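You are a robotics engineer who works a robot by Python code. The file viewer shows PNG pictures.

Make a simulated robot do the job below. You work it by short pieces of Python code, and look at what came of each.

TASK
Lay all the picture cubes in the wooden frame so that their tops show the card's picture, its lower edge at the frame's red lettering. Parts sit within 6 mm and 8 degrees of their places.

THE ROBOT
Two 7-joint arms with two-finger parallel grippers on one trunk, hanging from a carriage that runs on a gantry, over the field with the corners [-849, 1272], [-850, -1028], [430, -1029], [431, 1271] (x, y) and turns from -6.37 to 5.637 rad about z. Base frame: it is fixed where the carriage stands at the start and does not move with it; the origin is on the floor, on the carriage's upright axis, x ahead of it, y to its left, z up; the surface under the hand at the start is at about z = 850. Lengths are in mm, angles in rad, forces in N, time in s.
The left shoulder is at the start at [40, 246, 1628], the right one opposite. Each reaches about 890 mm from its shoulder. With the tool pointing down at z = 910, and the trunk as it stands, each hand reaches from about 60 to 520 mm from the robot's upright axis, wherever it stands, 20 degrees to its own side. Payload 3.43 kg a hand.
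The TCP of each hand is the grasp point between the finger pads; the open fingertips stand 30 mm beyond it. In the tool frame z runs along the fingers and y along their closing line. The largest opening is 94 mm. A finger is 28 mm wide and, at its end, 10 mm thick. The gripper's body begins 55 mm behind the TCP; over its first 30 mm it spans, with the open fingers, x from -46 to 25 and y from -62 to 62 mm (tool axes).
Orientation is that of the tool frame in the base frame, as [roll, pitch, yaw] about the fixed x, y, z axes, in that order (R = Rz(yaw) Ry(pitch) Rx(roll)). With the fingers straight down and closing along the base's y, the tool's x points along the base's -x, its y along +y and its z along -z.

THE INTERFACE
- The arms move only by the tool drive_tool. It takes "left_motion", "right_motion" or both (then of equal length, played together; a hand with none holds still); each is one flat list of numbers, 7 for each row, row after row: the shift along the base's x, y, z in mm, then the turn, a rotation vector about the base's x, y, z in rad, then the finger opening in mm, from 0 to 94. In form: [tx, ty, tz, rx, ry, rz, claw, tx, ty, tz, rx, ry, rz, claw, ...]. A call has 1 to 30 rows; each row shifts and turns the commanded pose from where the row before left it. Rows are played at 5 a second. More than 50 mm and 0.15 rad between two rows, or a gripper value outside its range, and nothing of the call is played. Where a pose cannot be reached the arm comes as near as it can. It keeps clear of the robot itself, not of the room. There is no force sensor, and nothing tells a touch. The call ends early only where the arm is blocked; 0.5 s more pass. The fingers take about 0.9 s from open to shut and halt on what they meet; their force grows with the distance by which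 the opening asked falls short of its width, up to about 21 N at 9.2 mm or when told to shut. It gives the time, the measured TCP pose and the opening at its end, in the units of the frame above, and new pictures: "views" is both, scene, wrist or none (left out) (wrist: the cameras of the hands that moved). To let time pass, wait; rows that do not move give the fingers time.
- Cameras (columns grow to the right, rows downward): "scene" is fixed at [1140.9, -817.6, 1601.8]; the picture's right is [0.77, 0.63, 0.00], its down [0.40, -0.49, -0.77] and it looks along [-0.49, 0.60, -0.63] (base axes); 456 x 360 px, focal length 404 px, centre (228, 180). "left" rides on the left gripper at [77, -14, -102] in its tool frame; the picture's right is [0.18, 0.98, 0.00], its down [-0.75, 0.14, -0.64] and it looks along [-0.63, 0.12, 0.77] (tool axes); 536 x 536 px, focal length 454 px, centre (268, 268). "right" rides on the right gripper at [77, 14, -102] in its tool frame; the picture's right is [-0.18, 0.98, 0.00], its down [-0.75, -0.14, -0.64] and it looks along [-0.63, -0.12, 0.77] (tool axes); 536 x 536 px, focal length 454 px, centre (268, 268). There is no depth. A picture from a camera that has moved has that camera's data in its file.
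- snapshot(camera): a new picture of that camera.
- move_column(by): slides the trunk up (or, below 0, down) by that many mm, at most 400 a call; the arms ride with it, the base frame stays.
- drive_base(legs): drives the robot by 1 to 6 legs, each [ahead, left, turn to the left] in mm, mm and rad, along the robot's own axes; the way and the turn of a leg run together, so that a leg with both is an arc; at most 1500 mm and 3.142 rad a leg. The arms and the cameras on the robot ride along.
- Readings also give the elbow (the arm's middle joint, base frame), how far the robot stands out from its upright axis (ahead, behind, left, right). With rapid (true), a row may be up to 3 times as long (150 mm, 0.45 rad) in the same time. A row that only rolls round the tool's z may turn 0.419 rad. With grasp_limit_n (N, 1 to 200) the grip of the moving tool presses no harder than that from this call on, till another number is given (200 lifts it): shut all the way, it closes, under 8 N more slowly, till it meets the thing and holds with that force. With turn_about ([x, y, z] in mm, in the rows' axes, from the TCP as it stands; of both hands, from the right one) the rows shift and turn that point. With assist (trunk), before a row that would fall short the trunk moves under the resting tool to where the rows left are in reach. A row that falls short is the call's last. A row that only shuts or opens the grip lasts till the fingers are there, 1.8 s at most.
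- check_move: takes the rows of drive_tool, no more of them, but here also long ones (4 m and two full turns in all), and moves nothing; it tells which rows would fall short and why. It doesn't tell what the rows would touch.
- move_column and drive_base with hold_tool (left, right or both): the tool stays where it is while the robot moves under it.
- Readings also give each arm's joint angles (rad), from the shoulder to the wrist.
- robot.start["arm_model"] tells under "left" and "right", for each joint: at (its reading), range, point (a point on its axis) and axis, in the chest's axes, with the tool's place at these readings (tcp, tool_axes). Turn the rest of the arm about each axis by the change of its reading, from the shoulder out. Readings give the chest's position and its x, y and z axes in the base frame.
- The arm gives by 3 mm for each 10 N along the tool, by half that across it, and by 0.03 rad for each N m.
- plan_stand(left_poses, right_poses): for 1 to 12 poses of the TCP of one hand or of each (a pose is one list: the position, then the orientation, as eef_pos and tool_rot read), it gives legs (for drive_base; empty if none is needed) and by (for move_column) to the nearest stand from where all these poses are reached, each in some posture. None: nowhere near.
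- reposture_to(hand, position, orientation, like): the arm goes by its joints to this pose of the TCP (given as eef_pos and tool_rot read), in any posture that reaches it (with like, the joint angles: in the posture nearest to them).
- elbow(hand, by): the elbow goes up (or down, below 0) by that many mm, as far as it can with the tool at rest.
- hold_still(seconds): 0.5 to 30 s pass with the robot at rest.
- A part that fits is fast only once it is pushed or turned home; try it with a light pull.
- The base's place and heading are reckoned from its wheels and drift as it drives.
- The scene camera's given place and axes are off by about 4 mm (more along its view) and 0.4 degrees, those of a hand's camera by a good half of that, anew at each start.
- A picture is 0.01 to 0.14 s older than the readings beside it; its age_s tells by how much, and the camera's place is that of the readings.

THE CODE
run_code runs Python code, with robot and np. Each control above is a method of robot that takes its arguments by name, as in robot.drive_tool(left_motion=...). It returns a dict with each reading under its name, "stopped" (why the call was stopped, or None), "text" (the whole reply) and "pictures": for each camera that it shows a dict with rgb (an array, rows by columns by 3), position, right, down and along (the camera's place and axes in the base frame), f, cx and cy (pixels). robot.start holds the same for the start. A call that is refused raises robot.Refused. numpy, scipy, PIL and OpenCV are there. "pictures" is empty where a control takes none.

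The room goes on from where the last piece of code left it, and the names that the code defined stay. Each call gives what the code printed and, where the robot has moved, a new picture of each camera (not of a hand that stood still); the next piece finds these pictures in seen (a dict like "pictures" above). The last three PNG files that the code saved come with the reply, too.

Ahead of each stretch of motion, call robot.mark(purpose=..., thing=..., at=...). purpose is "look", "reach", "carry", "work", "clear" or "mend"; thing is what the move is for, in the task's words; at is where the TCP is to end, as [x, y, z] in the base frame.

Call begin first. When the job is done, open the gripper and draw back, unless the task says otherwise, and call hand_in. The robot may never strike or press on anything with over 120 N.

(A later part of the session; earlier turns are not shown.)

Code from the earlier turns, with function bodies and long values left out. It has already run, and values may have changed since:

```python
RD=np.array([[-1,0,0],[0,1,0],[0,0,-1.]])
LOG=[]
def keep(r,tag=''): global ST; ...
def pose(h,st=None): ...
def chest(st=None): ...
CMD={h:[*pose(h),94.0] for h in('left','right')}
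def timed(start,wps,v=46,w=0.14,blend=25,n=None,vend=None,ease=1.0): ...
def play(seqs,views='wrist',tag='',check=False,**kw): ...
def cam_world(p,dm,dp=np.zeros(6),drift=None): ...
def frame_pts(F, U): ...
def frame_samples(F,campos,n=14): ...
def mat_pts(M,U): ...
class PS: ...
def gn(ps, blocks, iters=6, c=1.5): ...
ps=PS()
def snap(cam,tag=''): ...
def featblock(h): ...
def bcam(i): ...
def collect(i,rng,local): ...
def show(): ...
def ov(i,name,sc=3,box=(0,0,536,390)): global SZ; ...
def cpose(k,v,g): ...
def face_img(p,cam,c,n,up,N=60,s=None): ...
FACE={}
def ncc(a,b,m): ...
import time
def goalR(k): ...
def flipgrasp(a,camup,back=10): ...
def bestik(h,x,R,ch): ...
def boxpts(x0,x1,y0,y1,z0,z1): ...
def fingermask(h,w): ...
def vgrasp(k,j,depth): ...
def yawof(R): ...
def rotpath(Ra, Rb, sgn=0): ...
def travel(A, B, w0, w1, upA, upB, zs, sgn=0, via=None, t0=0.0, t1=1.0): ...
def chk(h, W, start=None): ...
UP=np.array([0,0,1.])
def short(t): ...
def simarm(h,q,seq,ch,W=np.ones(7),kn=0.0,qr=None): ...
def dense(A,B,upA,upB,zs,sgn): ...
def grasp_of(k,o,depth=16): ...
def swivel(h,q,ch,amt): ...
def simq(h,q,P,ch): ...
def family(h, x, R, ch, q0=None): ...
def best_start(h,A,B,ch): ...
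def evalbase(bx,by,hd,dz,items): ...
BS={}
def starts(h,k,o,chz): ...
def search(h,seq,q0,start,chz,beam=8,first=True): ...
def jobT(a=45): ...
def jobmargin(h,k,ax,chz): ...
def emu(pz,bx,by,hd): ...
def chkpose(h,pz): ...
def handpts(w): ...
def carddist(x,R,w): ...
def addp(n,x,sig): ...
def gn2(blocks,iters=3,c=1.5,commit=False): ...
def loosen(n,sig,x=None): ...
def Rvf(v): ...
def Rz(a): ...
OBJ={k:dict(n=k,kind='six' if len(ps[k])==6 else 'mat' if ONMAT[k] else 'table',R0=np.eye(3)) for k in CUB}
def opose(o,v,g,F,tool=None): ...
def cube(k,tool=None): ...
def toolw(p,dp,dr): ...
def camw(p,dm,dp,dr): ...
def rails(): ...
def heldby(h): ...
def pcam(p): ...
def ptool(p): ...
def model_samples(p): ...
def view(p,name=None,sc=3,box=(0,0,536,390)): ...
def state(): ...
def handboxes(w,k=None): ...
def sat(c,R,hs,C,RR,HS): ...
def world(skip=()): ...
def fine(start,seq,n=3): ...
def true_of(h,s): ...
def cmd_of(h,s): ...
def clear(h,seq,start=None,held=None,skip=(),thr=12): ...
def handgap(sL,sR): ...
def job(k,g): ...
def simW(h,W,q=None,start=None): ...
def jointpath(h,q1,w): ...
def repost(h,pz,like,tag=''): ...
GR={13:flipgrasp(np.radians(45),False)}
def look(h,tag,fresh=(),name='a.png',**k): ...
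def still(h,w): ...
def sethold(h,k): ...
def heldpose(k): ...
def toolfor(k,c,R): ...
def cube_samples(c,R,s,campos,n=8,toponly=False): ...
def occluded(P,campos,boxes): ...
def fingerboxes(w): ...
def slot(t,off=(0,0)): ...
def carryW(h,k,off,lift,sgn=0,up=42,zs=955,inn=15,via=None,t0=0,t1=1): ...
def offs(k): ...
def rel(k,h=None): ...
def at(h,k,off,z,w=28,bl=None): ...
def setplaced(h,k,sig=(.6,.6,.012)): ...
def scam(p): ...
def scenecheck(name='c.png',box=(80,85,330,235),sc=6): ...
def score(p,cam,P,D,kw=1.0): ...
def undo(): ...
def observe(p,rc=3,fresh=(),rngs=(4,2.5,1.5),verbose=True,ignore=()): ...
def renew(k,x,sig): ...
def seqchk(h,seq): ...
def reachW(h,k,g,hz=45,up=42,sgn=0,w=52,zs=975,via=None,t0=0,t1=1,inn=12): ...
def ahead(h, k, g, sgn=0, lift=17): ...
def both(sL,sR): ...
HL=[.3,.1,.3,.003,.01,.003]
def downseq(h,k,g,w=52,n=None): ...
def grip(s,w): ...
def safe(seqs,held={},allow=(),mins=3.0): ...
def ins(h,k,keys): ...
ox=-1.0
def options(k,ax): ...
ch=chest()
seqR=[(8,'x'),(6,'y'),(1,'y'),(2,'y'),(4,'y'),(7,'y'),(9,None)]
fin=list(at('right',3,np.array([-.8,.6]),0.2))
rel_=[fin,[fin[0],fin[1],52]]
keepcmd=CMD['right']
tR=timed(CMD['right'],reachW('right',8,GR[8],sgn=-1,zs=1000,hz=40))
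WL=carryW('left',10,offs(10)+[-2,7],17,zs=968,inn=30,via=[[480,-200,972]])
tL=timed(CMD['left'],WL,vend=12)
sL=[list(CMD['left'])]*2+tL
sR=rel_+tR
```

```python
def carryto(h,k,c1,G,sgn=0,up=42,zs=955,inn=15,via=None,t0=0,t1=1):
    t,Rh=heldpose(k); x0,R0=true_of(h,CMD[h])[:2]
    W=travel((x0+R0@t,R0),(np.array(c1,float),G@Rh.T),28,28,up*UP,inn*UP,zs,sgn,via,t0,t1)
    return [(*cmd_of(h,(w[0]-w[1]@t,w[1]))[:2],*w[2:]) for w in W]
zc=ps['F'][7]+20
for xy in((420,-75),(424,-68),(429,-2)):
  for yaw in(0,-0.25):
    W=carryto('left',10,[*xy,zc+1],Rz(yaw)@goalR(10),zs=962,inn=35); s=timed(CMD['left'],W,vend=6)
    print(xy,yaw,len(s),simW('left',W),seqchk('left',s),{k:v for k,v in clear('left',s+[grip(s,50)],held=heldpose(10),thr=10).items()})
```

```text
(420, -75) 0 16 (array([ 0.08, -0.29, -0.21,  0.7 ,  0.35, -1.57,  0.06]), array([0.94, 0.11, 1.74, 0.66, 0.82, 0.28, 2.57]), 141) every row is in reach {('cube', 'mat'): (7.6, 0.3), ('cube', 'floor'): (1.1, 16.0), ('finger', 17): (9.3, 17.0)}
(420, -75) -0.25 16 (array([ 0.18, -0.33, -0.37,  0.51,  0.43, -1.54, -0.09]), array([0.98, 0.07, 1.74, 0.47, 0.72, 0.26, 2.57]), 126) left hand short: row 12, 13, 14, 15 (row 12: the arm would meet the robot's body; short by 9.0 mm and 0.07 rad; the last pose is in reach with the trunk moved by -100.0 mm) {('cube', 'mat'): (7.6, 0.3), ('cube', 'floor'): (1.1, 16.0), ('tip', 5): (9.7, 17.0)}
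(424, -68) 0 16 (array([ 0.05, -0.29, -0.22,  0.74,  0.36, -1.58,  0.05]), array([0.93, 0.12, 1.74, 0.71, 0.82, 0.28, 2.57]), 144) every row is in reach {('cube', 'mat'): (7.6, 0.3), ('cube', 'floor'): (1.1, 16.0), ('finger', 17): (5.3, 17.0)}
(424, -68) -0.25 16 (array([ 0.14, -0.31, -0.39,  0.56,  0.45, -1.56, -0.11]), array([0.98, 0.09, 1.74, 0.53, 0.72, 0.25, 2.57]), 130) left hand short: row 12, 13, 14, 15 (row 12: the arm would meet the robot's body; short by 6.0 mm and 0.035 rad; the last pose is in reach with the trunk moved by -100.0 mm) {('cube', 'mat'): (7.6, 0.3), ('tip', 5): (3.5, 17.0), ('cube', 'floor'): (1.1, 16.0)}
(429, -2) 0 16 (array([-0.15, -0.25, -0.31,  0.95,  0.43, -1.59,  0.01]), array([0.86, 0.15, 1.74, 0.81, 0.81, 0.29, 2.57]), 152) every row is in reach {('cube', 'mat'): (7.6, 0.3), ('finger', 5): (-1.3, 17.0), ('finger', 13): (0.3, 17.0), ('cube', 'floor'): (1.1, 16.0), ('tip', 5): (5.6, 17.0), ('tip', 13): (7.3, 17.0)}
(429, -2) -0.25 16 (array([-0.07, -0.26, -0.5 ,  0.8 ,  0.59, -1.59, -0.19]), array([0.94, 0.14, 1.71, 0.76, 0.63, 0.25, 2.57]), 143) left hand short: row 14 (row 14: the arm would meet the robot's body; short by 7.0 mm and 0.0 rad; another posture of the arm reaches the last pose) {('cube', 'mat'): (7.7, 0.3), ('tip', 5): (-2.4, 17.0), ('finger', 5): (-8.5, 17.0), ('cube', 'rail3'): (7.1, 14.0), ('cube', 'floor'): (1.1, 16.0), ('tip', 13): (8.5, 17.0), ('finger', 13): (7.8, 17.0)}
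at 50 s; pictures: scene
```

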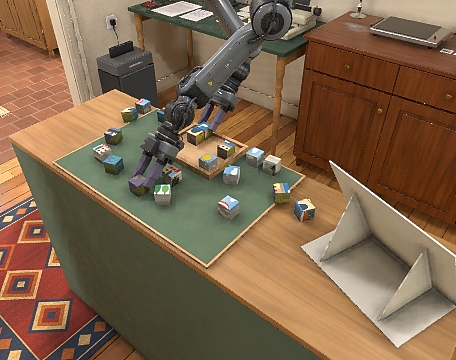

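```python
def release(h,k,pre=(),w=52,sig=(1,1,.015)):
    # rows that end with opening; the model takes the cube as placed at the last pose
    seq=[list(s) for s in pre] or [list(CMD[h])]
    keepc=CMD[h]; CMD[h]=seq[-1]; setplaced(h,k,sig); CMD[h]=keepc
    return ([list(s) for s in pre])+[[seq[-1][0],seq[-1][1],w]]
def after(h,seq,fn):
    keepc=CMD[h]; CMD[h]=list(seq[-1])
    try: return seq+fn()
    finally: CMD[h]=keepc
rel_=release('right',3,[fin])
sR=after('right',rel_,lambda:timed(CMD['right'],reachW('right',8,GR[8],sgn=-1,zs=1000,hz=40)))
W=carryto('left',10,[422,-72,zc+1.5],Rz(.04)@goalR(10),zs=962,inn=35); tL=timed(CMD['left'],W,vend=6)
sL=[list(CMD['left'])]*2+tL
N=max(len(sL),len(sR)); sL+= [sL[-1]]*(N-len(sL)); sR+=[sR[-1]]*(N-len(sR))
if safe(both(sL,sR),allow=[('cube','floor'),('cube','mat'),('tip',3),('finger',3)]):
    robot.mark(purpose='carry',thing="picture cube with the boat's stern",at=[float(v) for v in sL[-1][0]])
    r=play(both(sL+[grip(sL,52)],sR+[sR[-1]]),tag='down10',views=None); time.sleep(.5)
    setplaced('left',10,(2,2,.02)); p=look('left','down10',fresh=(10,)); print(cube(10)[0],rel(3),rel(5),rel(13),rel(17)); p=look('right','pre8',name='b.png')
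```

```text
left 18 {'finger-12': (11.6, 0.3), 'cube-mat': (0.1, 0.3), 'cube-table': (8.5, 2.0), 'finger-17': (11.0, 18.0), 'cube-floor': (1.6, 18.0)}
right 18 {'tip-3': (-6.8, 0.3), 'tip-rail3': (6.1, 0.3), 'finger-3': (5.0, 1.7)}
hands (30, 'body', 'body', 10.5)
18 rows: every row is in reach
  !! ["left joints allow a turn about the tool's z of: [4.363, -0.698]", "right joints allow a turn about the tool's z of: [0.698, -4.189]"]
 t=56.1 left n=19 pos [ 424.4 -101.8  917.1] err [ 2.4 -1.2  2.7] [-0.002 -0.001 -0.004] w 52.2 q [ 0.26 -0.16 -0.23  0.43 -0.94 -1.36  1.26]
 t=56.1 right n=19 pos [ 203.7 -276.4  954.2] err [ 1.2 -0.5  1.5] [-0.004  0.002  0.001] w 52.0 q [-0.07 -0.04 -0.18  1.31  0.16 -1.24 -1.53]
left fits 3:4/5 5:56/62 10:66/70 13:60/71 F:15/19  
  corr [ 0.3  0.8 -0.2] true-cmd [1.5  0.5  2.92] [-0.0074  0.0009 -0.0088]
[423.22652003 -72.85594217 888.1433007 ] cube 3 (3, 3) off [-0.88  0.77 -0.13] turn(deg) [ 0.    0.   -0.04] cube 5 (2, 3) off [-2.82  0.44 -0.13] turn(deg) [ 0.    0.   -0.61] cube 13 (2, 0) off [ 0.92  1.41 -0.13] turn(deg) [0.   0.   0.04] cube 17 (0, 0) off [ 1.07 -0.4  -0.13] turn(deg) [0.   0.   0.08]
right fits 7:8/9 8:63/70 9:69/90 M:5/5  
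  corr [ 0.4 -0.9  0.4] true-cmd [ 1.74 -0.24  0.84] [-0.0005  0.0019  0.0023]
at 56 s; pictures: scene, right, left, a.png, b.png
```

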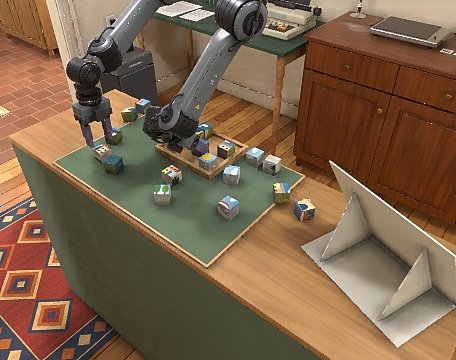

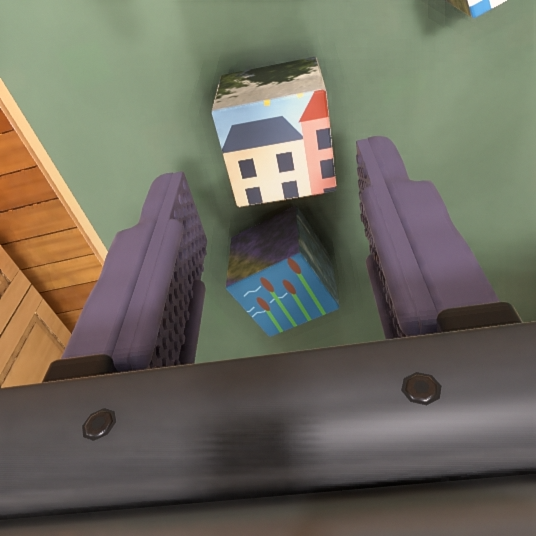

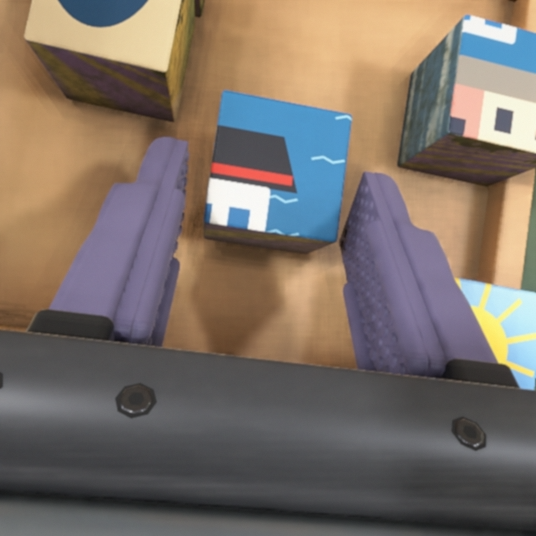

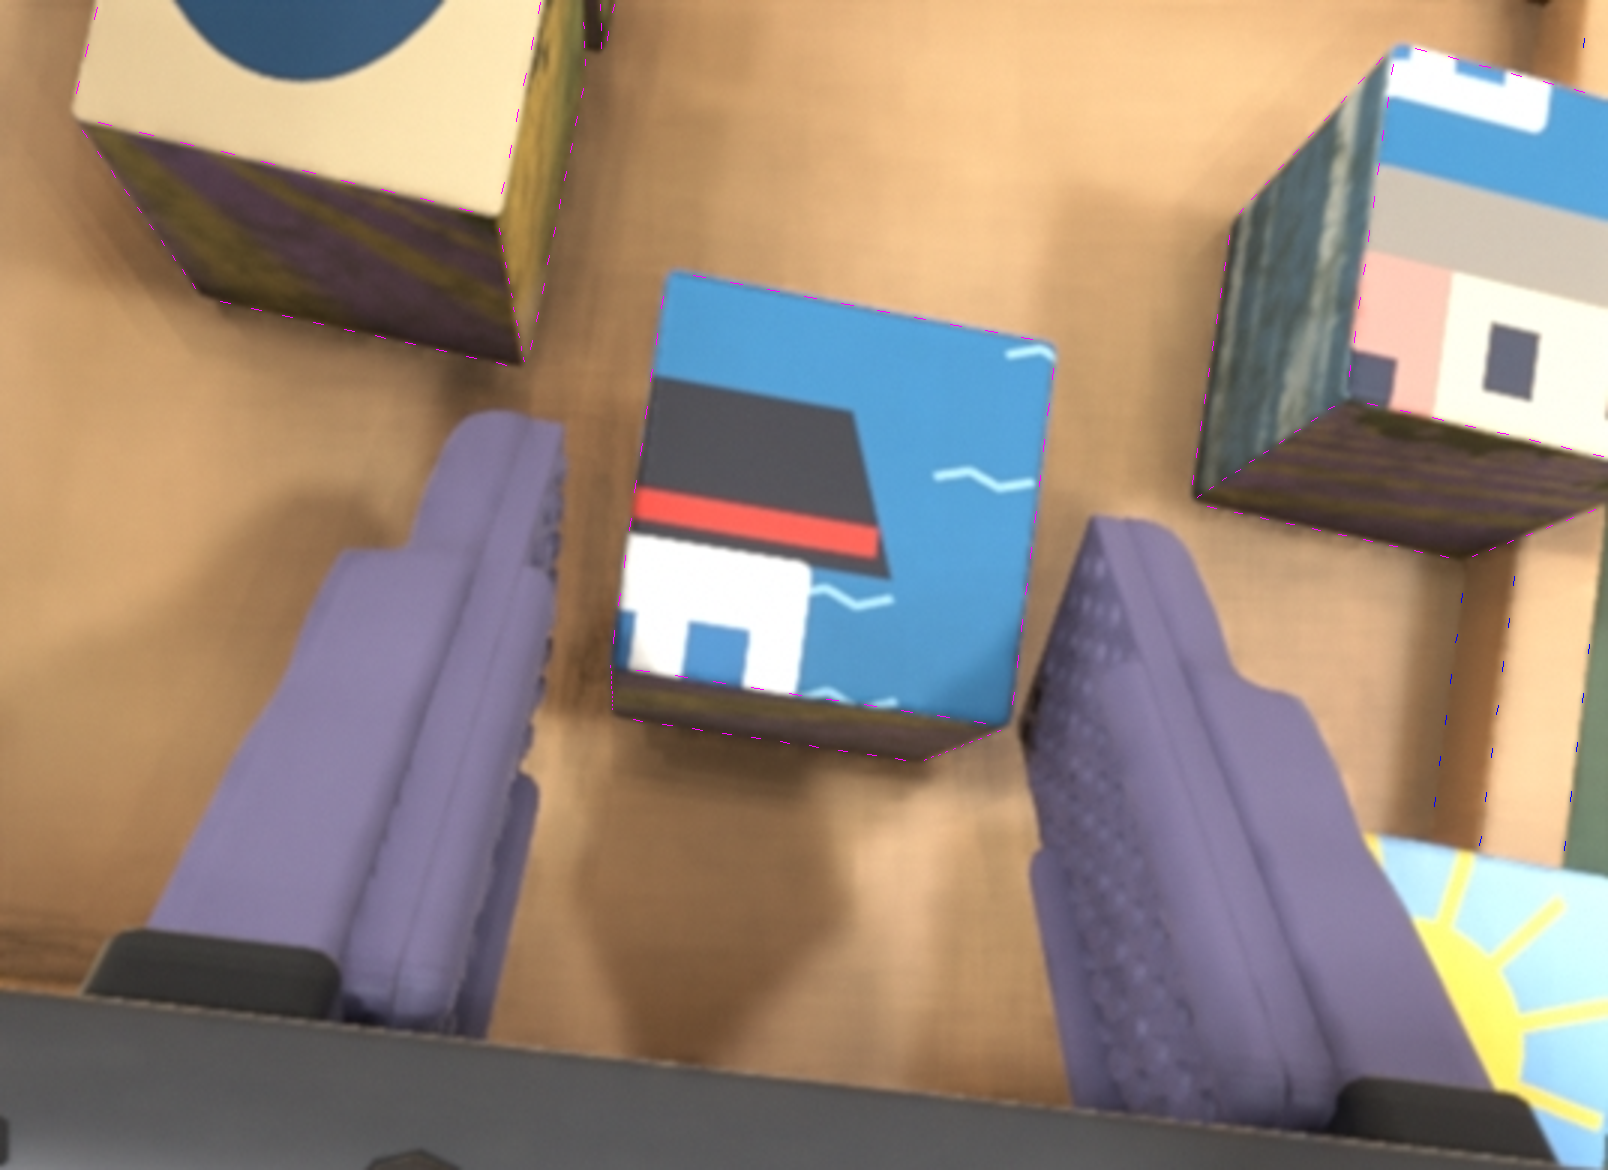

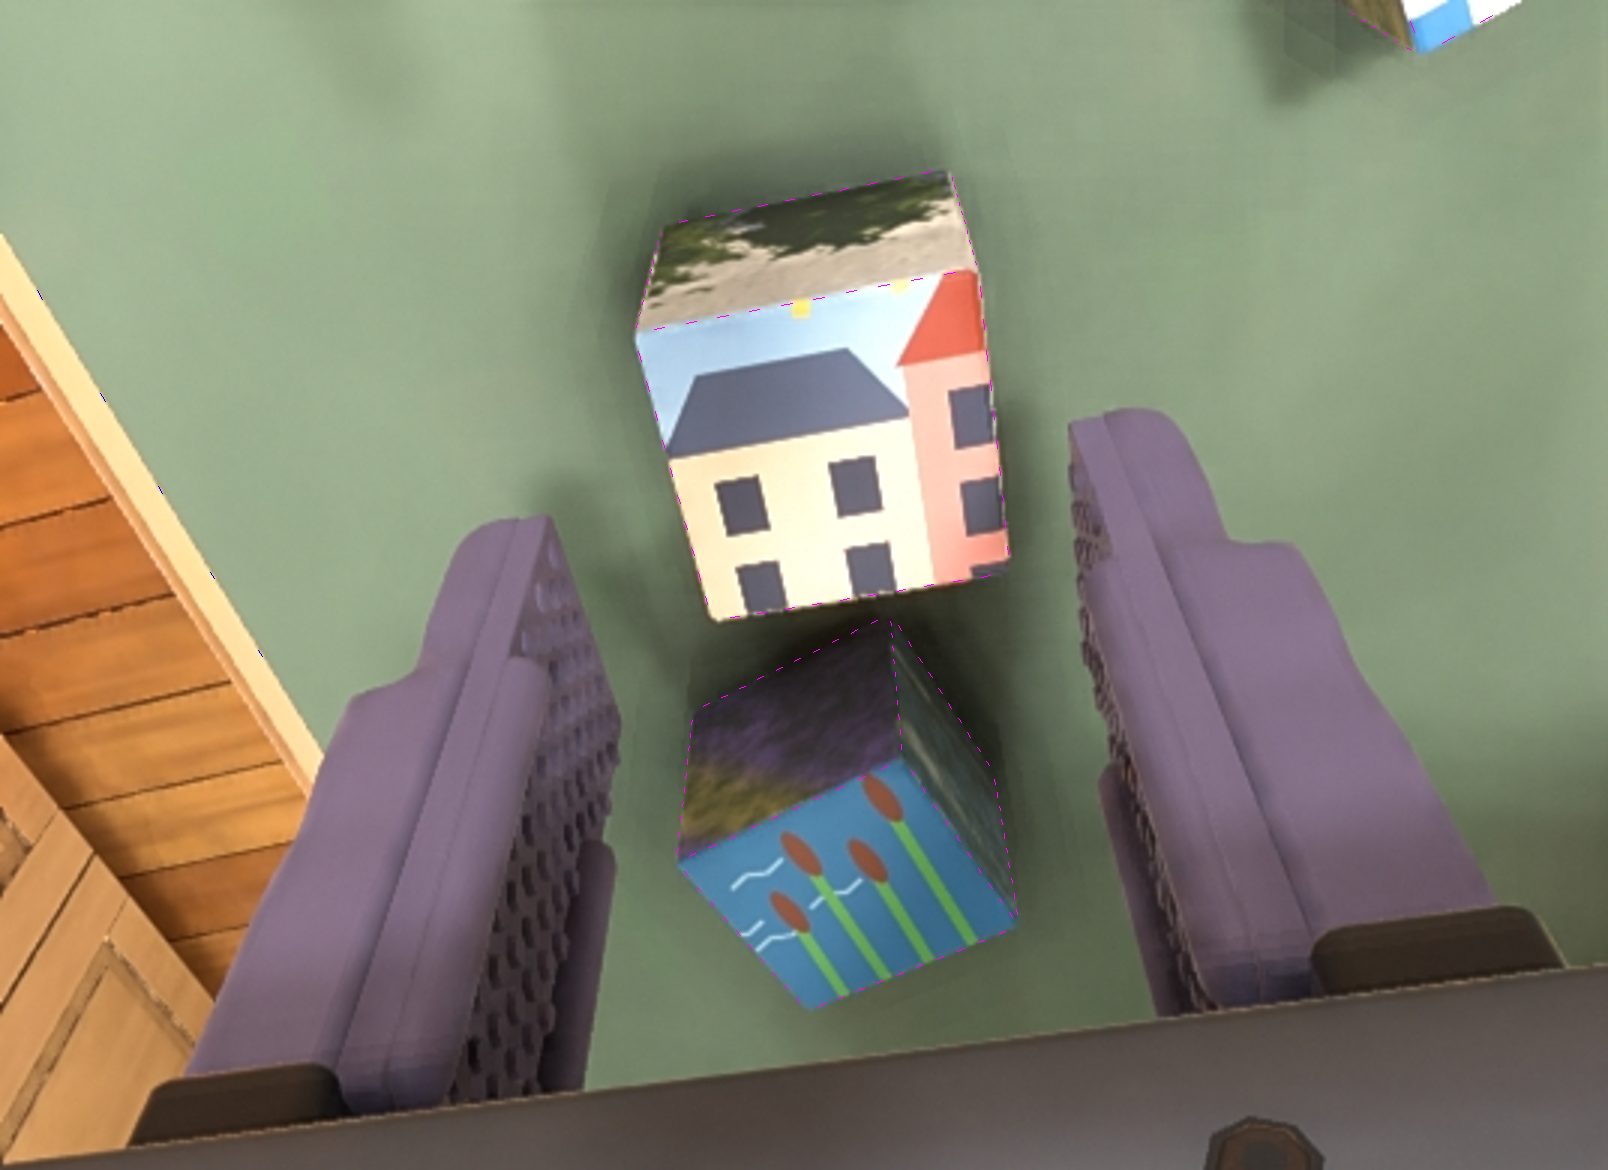

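```python
def vgrasp_now(k,yaw,depth):
    # upright grip on the face that is now on top, with the tool's heading nearest to yaw; given in the cube's axes
    c,R=cube(k); up=R@FACE[k]['up']; a0=np.arctan2(up[1],up[0]); j=np.round((yaw-a0)/(np.pi/2)); Rt=Rz(a0+j*np.pi/2)@RD
    return R.T@np.array([0,0,20-depth+30.]),R.T@Rt
GR[10]=vgrasp_now(10,-np.pi/2,15); A,B=job(10,GR[10]); c,R=cube(10)
x0,R0=true_of('left',CMD['left'])[:2]; tip0=x0+R0[:,2]*30; tip1=A[0]+A[1][:,2]*30; f,_=rotpath(R0,A[1]); sL=[]
for t in(.09,.27,.45,.63,.8,.94,1):
    Rt=f(t); tip=tip0+(tip1-tip0)*t+UP*4*np.sin(np.pi*t); sL.append(list(cmd_of('left',(tip-Rt[:,2]*30,Rt,52))))
if safe({'left':sL}):
    robot.mark(purpose='reach',thing="picture cube with the boat's stern",at=[float(v) for v in A[0]])
    r=play({'left':sL},tag='re10',views=None); time.sleep(.3); p=look('left','re10',name=None); A,B=job(10,GR[10]); d=A[0]-true_of('left',CMD['left'])[0]; print('grip error',d)
    if np.abs(d).max()<3.5:
        r=play({'left':[still('left',28)]},tag='regrip10',views=None); sethold('left',10); p=look('left','regrip10',fresh=(10,))
```

```text
left 7 {'tip-10': (5.4, 0.3), 'finger-10': (5.5, 0.3), 'tip-17': (11.5, 0.3), 'finger-17': (4.4, 0.7), 'tip-5': (7.2, 7.0), 'finger-5': (7.1, 7.0), 'finger-13': (7.1, 7.0)}
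hands (118, 'body', 'wrist', 0.5)
7 rows: every row is in reach
  !! ["left joints allow a turn about the tool's z of: [6.109, -2.793]"]
 t=58.1 left n=7 pos [422.8 -73.2 922.4] err [1.1 0.2 2.2] [ 0.003 -0.005  0.003] w 52.2 q [ 0.    0.32 -1.18  1.42 -0.29 -1.11  1.56]
left fits 5:20/33 10:64/70 13:30/44 15:15/17 F:47/52  
  corr [0.6 1.  1. ] true-cmd [1.68 0.39 3.25] [ 0.0034 -0.0033 -0.0006]
grip error [-0.30362916  0.04249698 -0.37317867]
  !! ["left joints allow a turn about the tool's z of: [6.109, -2.793]"]
 t=59.1 left n=1 pos [422.6 -73.3 922.4] err [0.9 0.1 2.2] [ 0.003 -0.005  0.003] w 39.1 q [ 0.    0.32 -1.18  1.42 -0.29 -1.11  1.56]
left fits 5:20/33 10:45/47 13:26/44 15:13/17 17:13/16 F:46/52  
  corr [0.7 1.  0.6] true-cmd [1.7  0.29 2.92] [ 0.0021 -0.0042  0.0002] held 10 [-0.387 -0.129 35.34   0.008 -0.01   0.004]
at 59 s; pictures: scene, left, a.png
```

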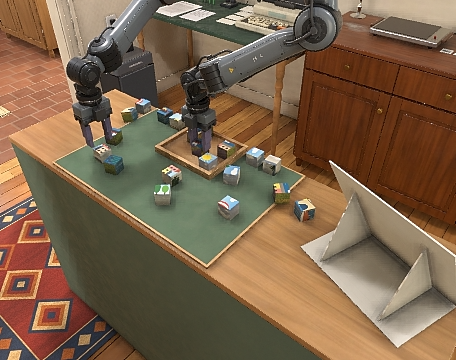

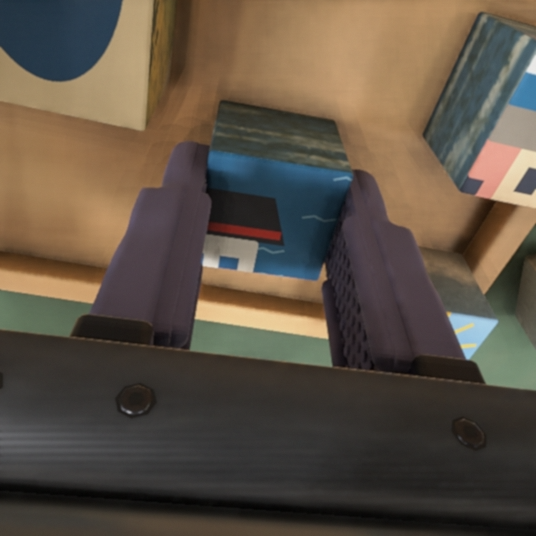

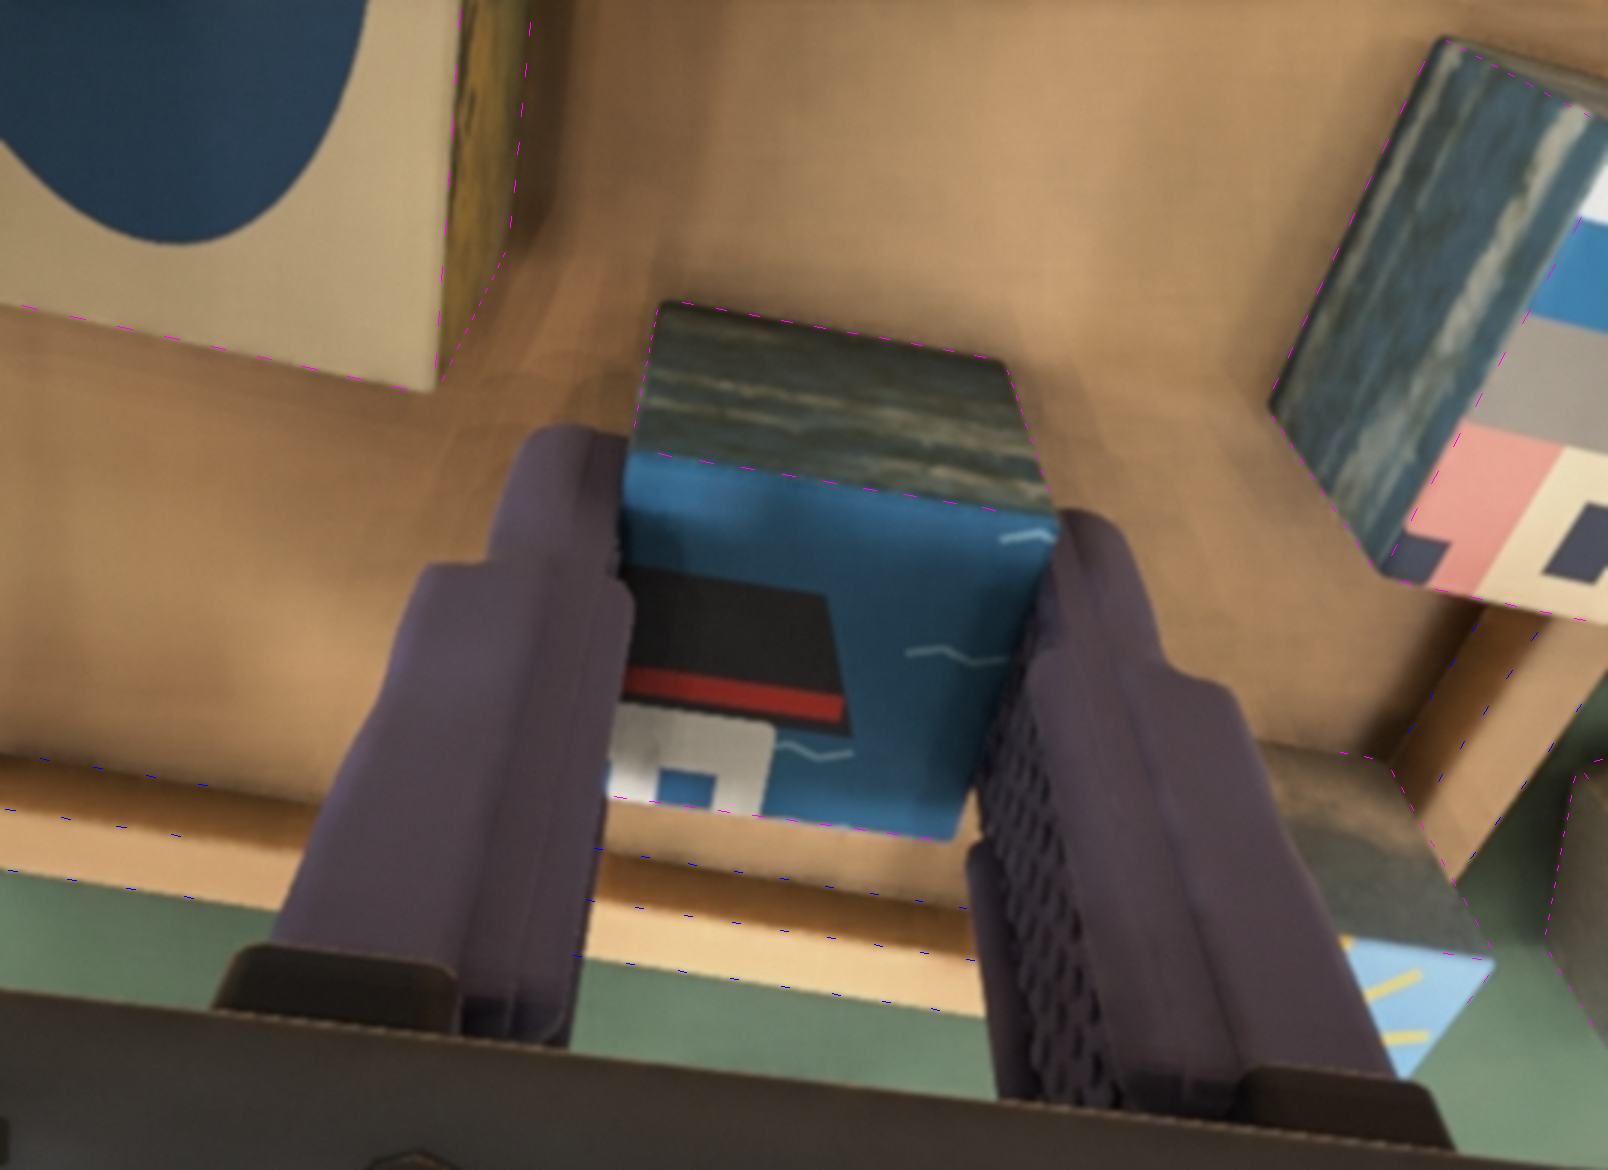

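```python
def cubeW(h,k,pts,G=None):
    G=goalR(k) if G is None else G; out=[]
    for q in pts:
        x,R=toolfor(k,np.array(q[:3],float),G); out.append((*cmd_of(h,(x,R,28)),*q[3:]))
    return out
s_=slot(FACE[10]['t'],offs(10)+[-2.5,7])
W=cubeW('left',10,[(424,-66,zc+20,15),(436,s_[1]+2,zc+22,40),(*s_[:2],zc+17)]); sL=timed(CMD['left'],W,v=30,vend=8)
if safe({'left':sL},allow=[('cube','floor')]):
    robot.mark(purpose='carry',thing="picture cube with the boat's stern",at=[float(v) for v in sL[-1][0]])
    r=play({'left':sL},tag='hov10',views=None); time.sleep(.5); loosen(OBJ[10]['n'],HL); p=look('left','hov10',fresh=(10,)); print(rel(10,'left'),rel(13))
```

```text
left 8 {'tip-5': (5.8, 1.0), 'finger-5': (11.4, 0.3), 'finger-13': (11.8, 0.3), 'cube-floor': (3.5, 0.3), 'tip-3': (10.7, 2.7), 'tip-13': (6.3, 4.3), 'cube-rail3': (6.3, 8.0), 'cube-13': (2.8, 4.7), 'cube-rail1': (6.3, 8.0)}
hands (123, 'wrist', 'wrist', 1.0)
8 rows: every row is in reach
NOT SAFE
at 59 s; pictures: scene
```

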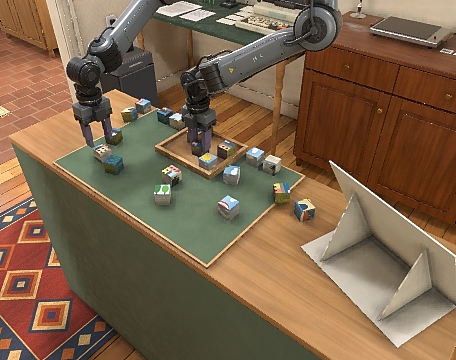

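```python
W=cubeW('left',10,[(425,-68,zc+26,15),(436,s_[1]+12,zc+28,30),(*s_[:2],zc+17)]); sL=timed(CMD['left'],W,v=30,vend=8)
if safe({'left':sL},allow=[('cube','floor')]):
    robot.mark(purpose='carry',thing="picture cube with the boat's stern",at=[float(v) for v in sL[-1][0]])
    r=play({'left':sL},tag='hov10',views=None); time.sleep(.5); loosen(OBJ[10]['n'],HL); p=look('left','hov10',fresh=(10,)); print(rel(10,'left'),rel(13))
```

```text
left 8 {'tip-5': (7.0, 1.0), 'cube-floor': (4.2, 0.3), 'tip-13': (11.9, 4.3), 'cube-13': (7.4, 8.0), 'cube-rail3': (6.3, 8.0), 'cube-rail1': (6.3, 8.0)}
hands (124, 'wrist', 'wrist', 1.0)
8 rows: every row is in reach
  !! ["left joints allow a turn about the tool's z of: [6.109, -3.142]"]
 t=61.2 left n=8 pos [490.6  16.1 941. ] err [1.9 1.3 3.2] [ 0.003 -0.001  0.001] w 39.1 q [-0.04  0.56 -1.41  1.66 -0.16 -1.09  1.63]
left fits 5:5/11 10:45/47 13:25/26 16:52/57 17:8/14 F:51/51 M:13/13  
  corr [-1.3 -0.9 -0.4] true-cmd [2.24 0.94 3.02] [ 0.0042  0.0003 -0.0015] held 10 [-0.356 -0.107 35.434  0.009 -0.007  0.005]
cube 10 (3, 0) off [-1.47  8.35 17.16] turn(deg) [ 0.26  0.35 -0.17] cube 13 (2, 0) off [ 0.98  1.48 -0.12] turn(deg) [0.   0.   0.06]
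at 61 s; pictures: scene, left, a.png
```

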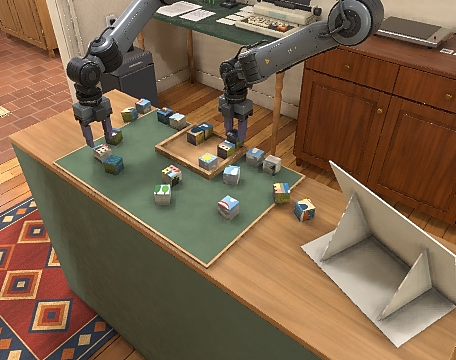

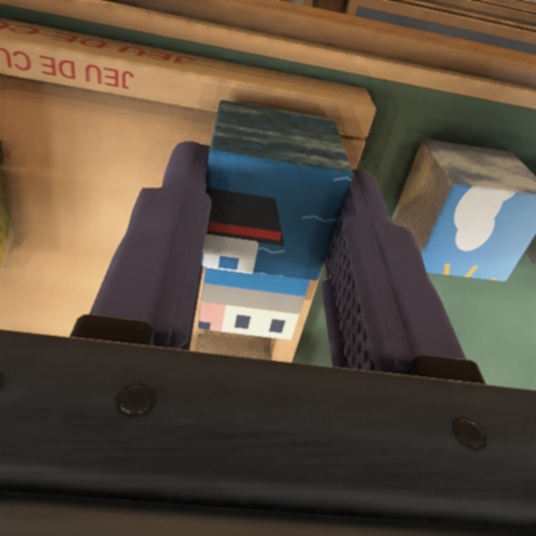

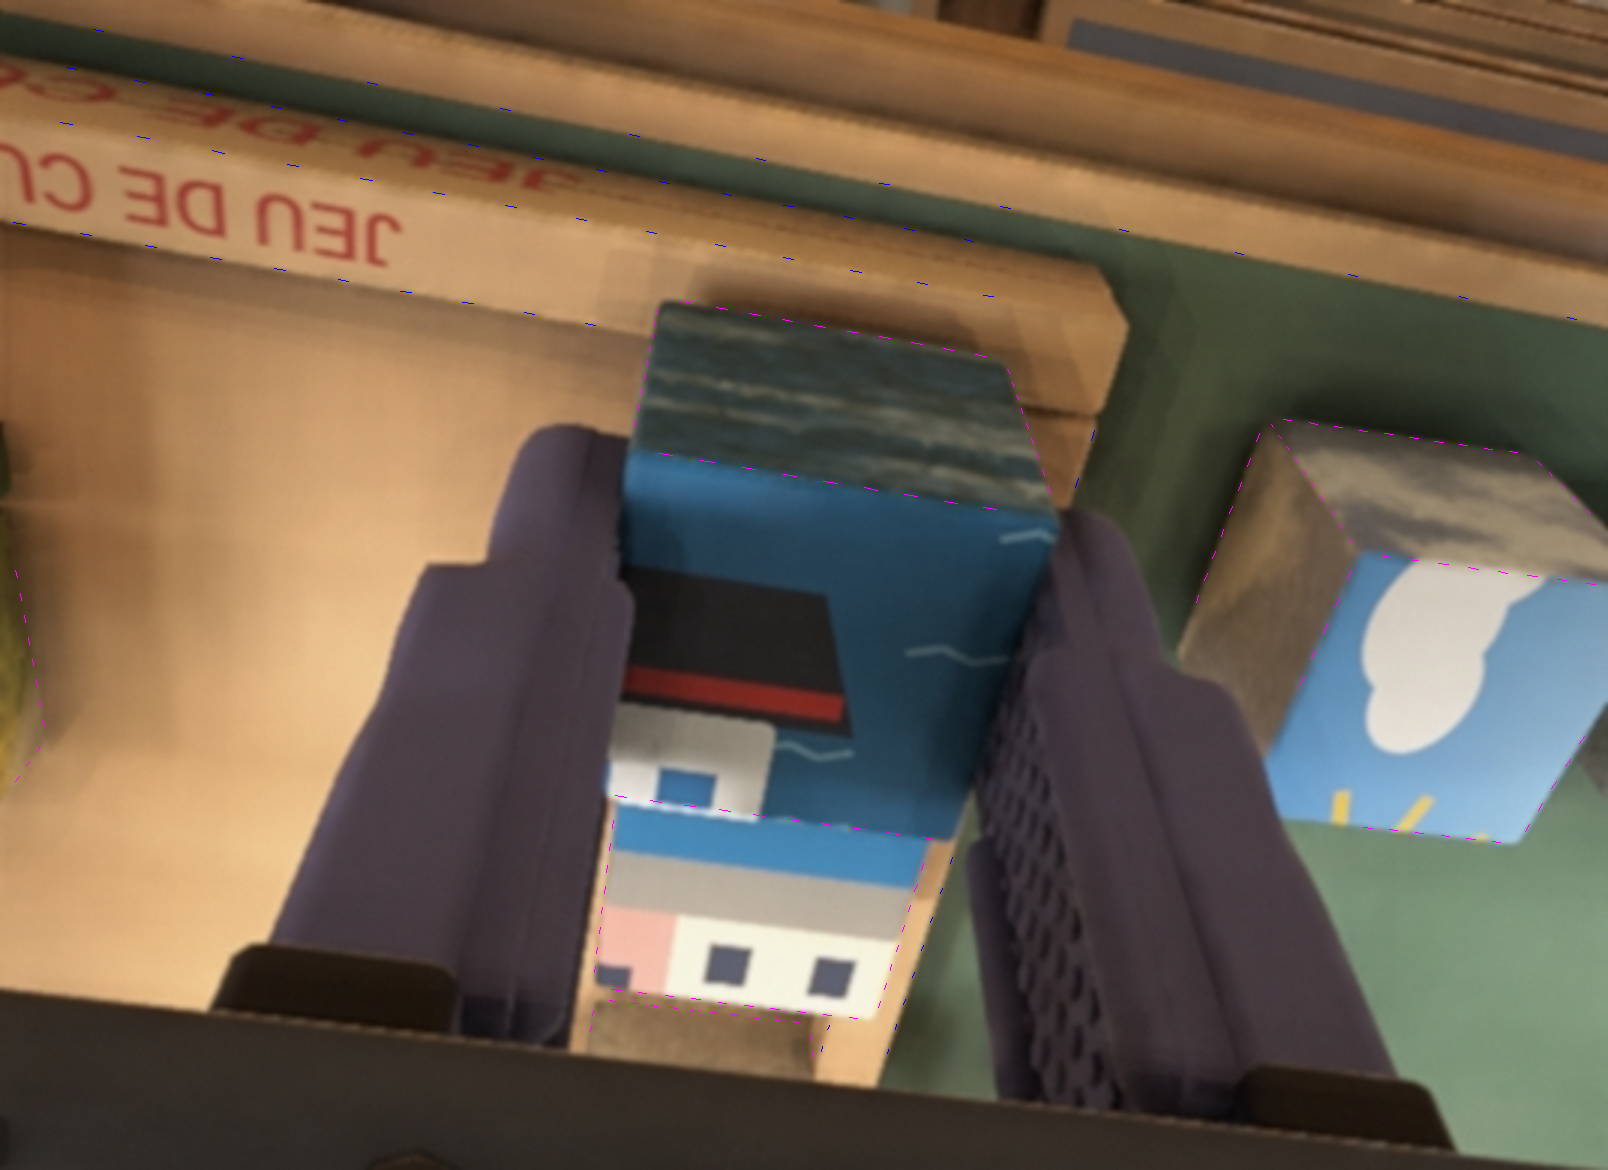

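```python
def reloff(k,h=None):
    c,R=cube(k,true_of(h,CMD[h])[:2] if h else None); return Rz(-ps['F'][2])@(c-slot(FACE[k]['t']))
def nbloose(k,sig=(.4,.4,.008)):
    r,c=FACE[k]['t']
    for j,o in OBJ.items():
        if o['kind']=='frame' and j!=k and max(abs(FACE[j]['t'][0]-r),abs(FACE[j]['t'][1]-c))==1: loosen(o['n'],sig)
sL=ins('left',10,[((-1.5,5.5),16),((-1.3,2),14.5),((-1.2,.5),13.5),((-1.2,0.1),13)]); sR=downseq('right',8,GR[8],w=52)
if safe(both(sL,sR),allow=[('cube','rail3'),('cube','rail1'),('cube',13)]):
    robot.mark(purpose='carry',thing="picture cube with the boat's stern",at=[float(v) for v in at('left',10,offs(10),0)[0]])
    r=play(both(sL,sR),tag='in10',views=None); time.sleep(.3); nbloose(10); p=look('left','in10',name=None); print(rel(10,'left'),rel(13))
    o=reloff(10,'left')
    if o[1]<0.75 and o[0]<0.3 and not p['bad']:
        sL=ins('left',10,[((o[0],min(o[1],.2)),9),((-.6,.3),5),((.4,.6),1.5),((.9,.8),0)])
        r=play(both(sL+[grip(sL,52)],[still('right',52)]*4+[still('right',28)]),tag='rel10',views=None); time.sleep(.4)
        setplaced('left',10); nbloose(10); sethold('right',8); p=look('left','rel10',fresh=(10,)); print(rel(10),rel(13)); p=look('right','grip8',fresh=(8,),name=None)
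```

```text
left 4 {'cube-13': (-0.2, 4.0), 'cube-rail1': (2.7, 4.0), 'cube-rail3': (2.1, 4.0), 'tip-13': (5.6, 4.0)}
right 5 {'tip-8': (6.1, 2.0), 'finger-8': (7.1, 5.0)}
hands (199, 'wrist', 'wrist', 5.0)
5 rows: every row is in reach
  !! ["left joints allow a turn about the tool's z of: [6.109, -3.142]", "right joints allow a turn about the tool's z of: [0.698, -4.189]"]
 t=62.6 left n=5 pos [490.3   6.9 934.5] err [1.5 0.2 0.9] [ 0.    -0.001 -0.003] w 39.1 q [-0.03  0.55 -1.4   1.63 -0.17 -1.09  1.62]
 t=62.6 right n=5 pos [ 200.  -274.4  913.3] err [-0.2  0.3  1.3] [ 0.001 -0.003  0.002] w 52.0 q [-0.01 -0.06 -0.14  1.12  0.12 -1.12 -1.52]
left fits 10:42/47 13:21/24 16:46/54 17:7/16 F:51/52 M:9/9 BAD [17]
  corr [-0.1 -0.5 -1.6] true-cmd [2.46 0.14 1.28] [ 0.0005 -0.0013 -0.0037] held 10 [-0.391 -0.115 35.443  0.01  -0.008  0.005]
cube 10 (3, 0) off [-0.93 -0.88 11.2 ] turn(deg) [-0.24 -0.03 -0.12] cube 13 (2, 0) off [ 0.71  0.91 -0.12] turn(deg) [0.   0.   0.02]
at 63 s; pictures: scene, right, left
```

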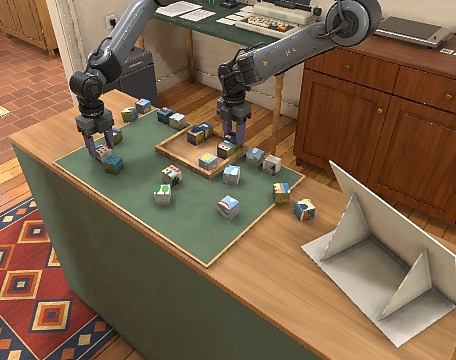

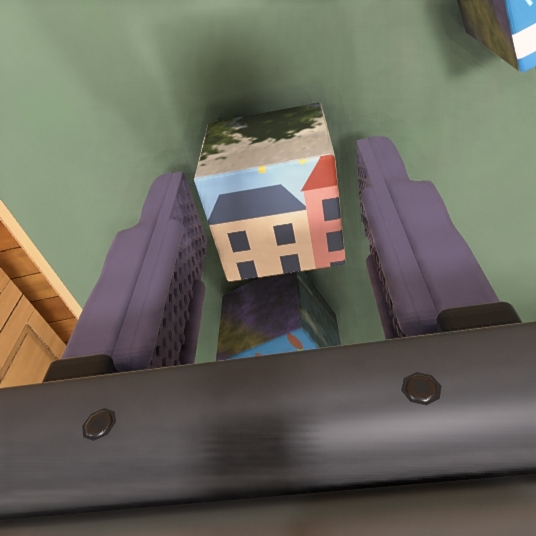

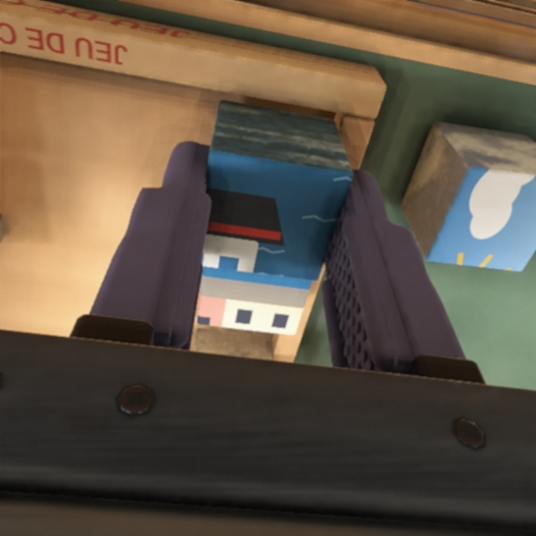

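```python
loosen(OBJ[13]['n'],[.2,1.2,.005]); p=look('left','in10b',fresh=(13,),ignore=(17,)); print(rel(10,'left'),rel(13))
for t,s in LOG[-6:]: print(t,s['chest position'],s['robot x, y, heading'],s['trunk travel left (down, up)'])
```

```text
left fits 10:43/47 13:21/24 16:49/54 F:51/52 M:9/9  
  corr [-0.1 -0.5 -1.6] true-cmd [2.45 0.11 1.31] [ 0.0012 -0.0014 -0.0037] held 10 [-0.413 -0.116 35.447  0.011 -0.008  0.005]
cube 10 (3, 0) off [-0.93 -0.91 11.19] turn(deg) [-0.23 -0.01 -0.11] cube 13 (2, 0) off [ 0.7   0.91 -0.12] turn(deg) [0.   0.   0.01]
set3 [394.9, 90.2, 1627.4] [392.4, 89.2, -1.622] [-781.0, 0.0]
down10 [395.0, 90.3, 1628.0] [392.5, 89.2, -1.622] [-781.0, 0.0]
re10 [395.0, 90.3, 1628.0] [392.5, 89.2, -1.622] [-781.0, 0.0]
regrip10 [394.9, 90.3, 1628.0] [392.4, 89.2, -1.622] [-781.0, 0.0]
hov10 [394.9, 90.3, 1627.5] [392.4, 89.2, -1.622] [-781.0, 0.0]
in10 [394.9, 90.3, 1627.5] [392.4, 89.2, -1.622] [-781.0, 0.0]
at 63 s; pictures: a.png
```

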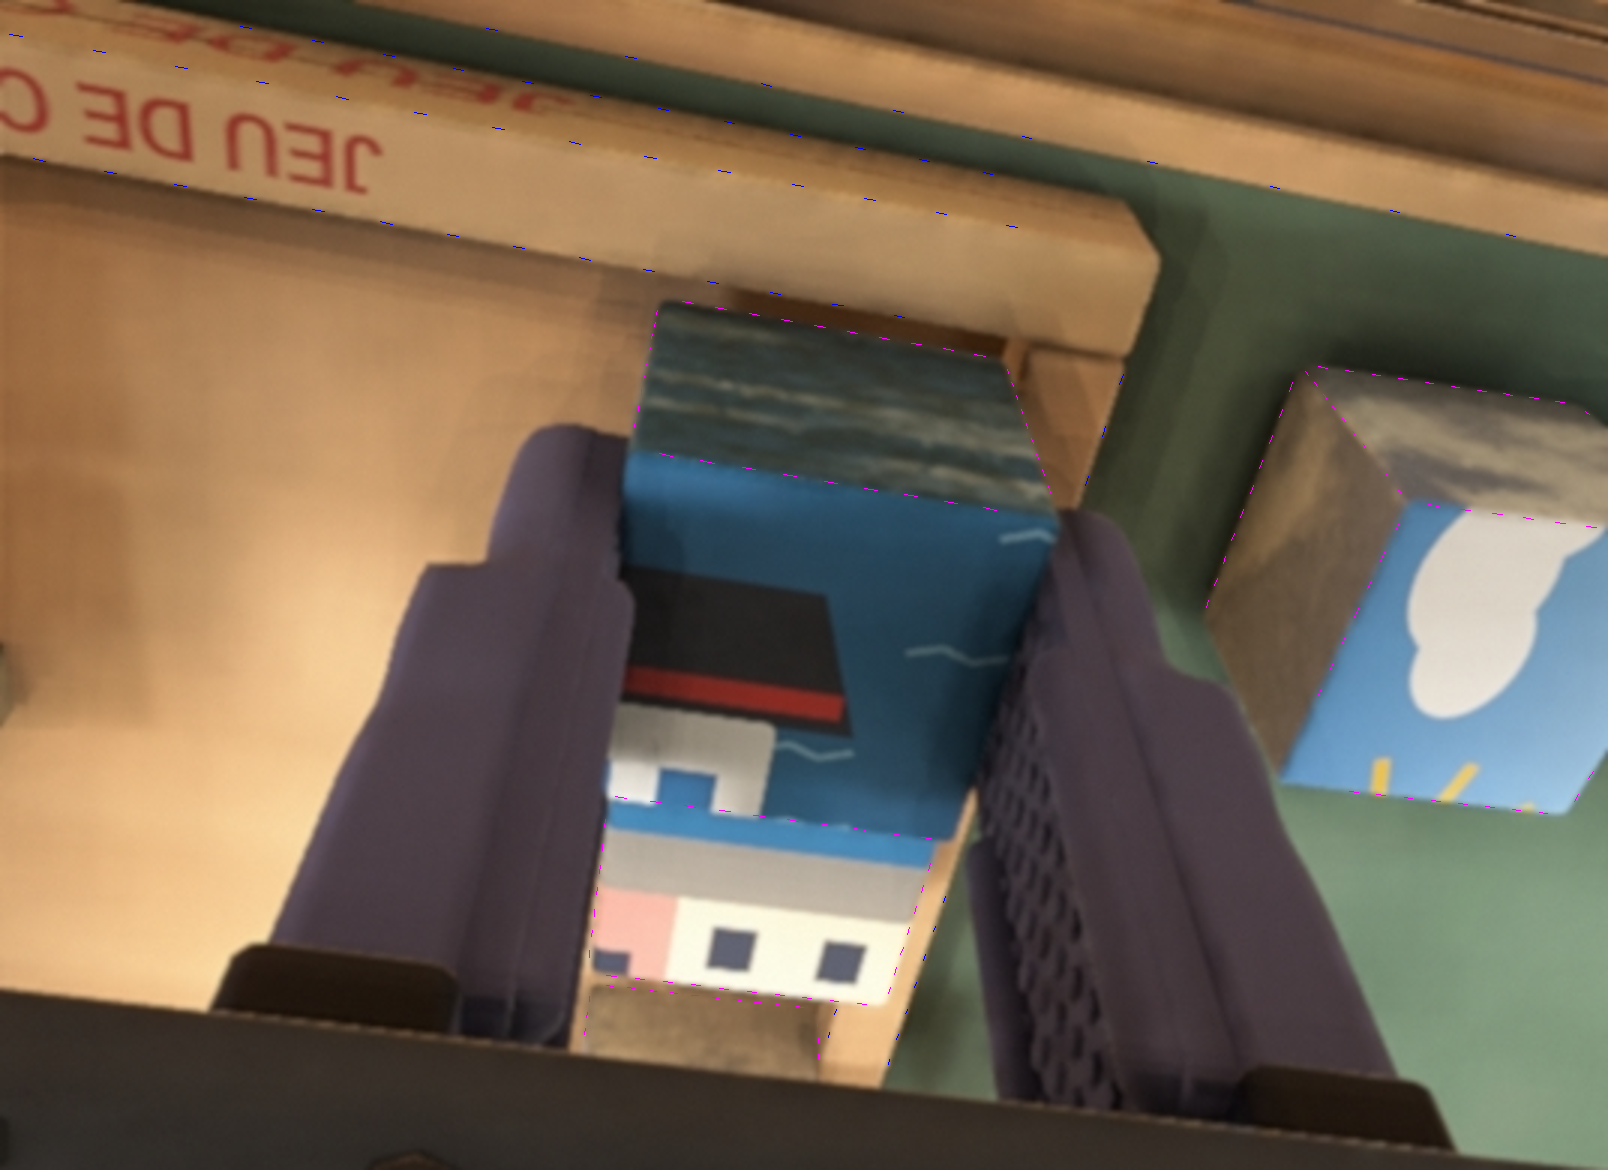

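```python
sL=ins('left',10,[((-.8,-.6),7.5),((-.3,-.1),4),((.5,.6),1.2),((.9,.9),0)])
robot.mark(purpose='carry',thing="picture cube with the boat's stern",at=[float(v) for v in sL[-1][0]])
r=play(both(sL+[grip(sL,52)],[still('right',52)]*4+[still('right',28)]),tag='rel10',views=None); time.sleep(.4)
setplaced('left',10); nbloose(10); sethold('right',8); p=look('left','rel10',fresh=(10,)); print(rel(10),rel(13)); p=look('right','grip8',fresh=(8,),name=None); state()
seqL=[(11,'y'),(14,'x'),(15,'y'),(12,'x'),(16,None),(20,None),(19,None)]
s=search('left',seqL,ST['left_joint angles'],pose('left'),chest(),beam=10,first=False)
```

```text
!! ["left joints allow a turn about the tool's z of: [6.109, -3.142]", "right joints allow a turn about the tool's z of: [0.698, -4.189]"]
 t=64.2 left n=5 pos [492.9   8.2 924.3] err [ 2.3 -0.2  1.9] [-0.004 -0.001 -0.005] w 51.9 q [-0.02  0.54 -1.41  1.58 -0.15 -1.05  1.61]
 t=64.2 right n=5 pos [ 200.  -274.5  913.2] err [-0.2  0.2  1.2] [ 0.001 -0.003  0.002] w 39.2 q [-0.01 -0.06 -0.14  1.12  0.12 -1.12 -1.52]
left fits 10:49/56 13:27/30 16:35/40 F:47/48 M:10/10  
  corr [ 0.2  0.2 -0.4] true-cmd [ 2.17 -0.26  1.35] [-0.0029 -0.0015 -0.0047]
cube 10 (3, 0) off [ 0.72  1.01 -0.12] turn(deg) [0.   0.   0.11] cube 13 (2, 0) off [ 0.88  0.77 -0.12] turn(deg) [0.   0.   0.11]
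right fits 7:16/16 8:42/46 9:23/31  
  corr [-0.2  0.1  0.8] true-cmd [0.75 0.97 0.82] [-0.0007 -0.0029  0.0027] held 8 [-1.197  0.021 34.882 -0.002 -0.01  -0.005]
right [-1.1858, -2.3114, 3.3675, -0.0004, 0.0013, 0.0045]
left [-2.7077, -0.4234, 5.7112, -0.0027, 0.002, 0.0049]
drift2 [-0.257, 0.3776, -0.0003]
g [39.762, 857.986, 849.691]
F [410.359, -53.57, -0.001, 206.76, 165.544, 11.525, 879.275, 868.29]
    (11, ('v', 3), 'rows', -2, -88, 180, 6, 11, 0.53, 0.59)
    (14, ('v', 0), 'joints', [-0.22, 0.21, -0.1, 1.34, -0.37, -1.06, 2.09], -89, -90, 9, 12, 0.58)
    (15, ('v', 3), 'rows', 25, -115, 180, 4, 15, 0.65, 0.25)
    (12, ('v', 1), 'rows', -48, 138, -90, 7, 18, 0.33, 0.33)
    (16, ('v', 3), 'rows', 2, 88, 0, 6, 11, 0.41, 0.3)
    (20, ('v', 3), 'rows', -33, -147, 180, 8, 19, 0.29, 0.64)
    (19, ('v', 1), 'rows', -47, 47, 180, 8, 7, 0.66, 0.67)
at 64 s; pictures: scene, right, left, a.png
```

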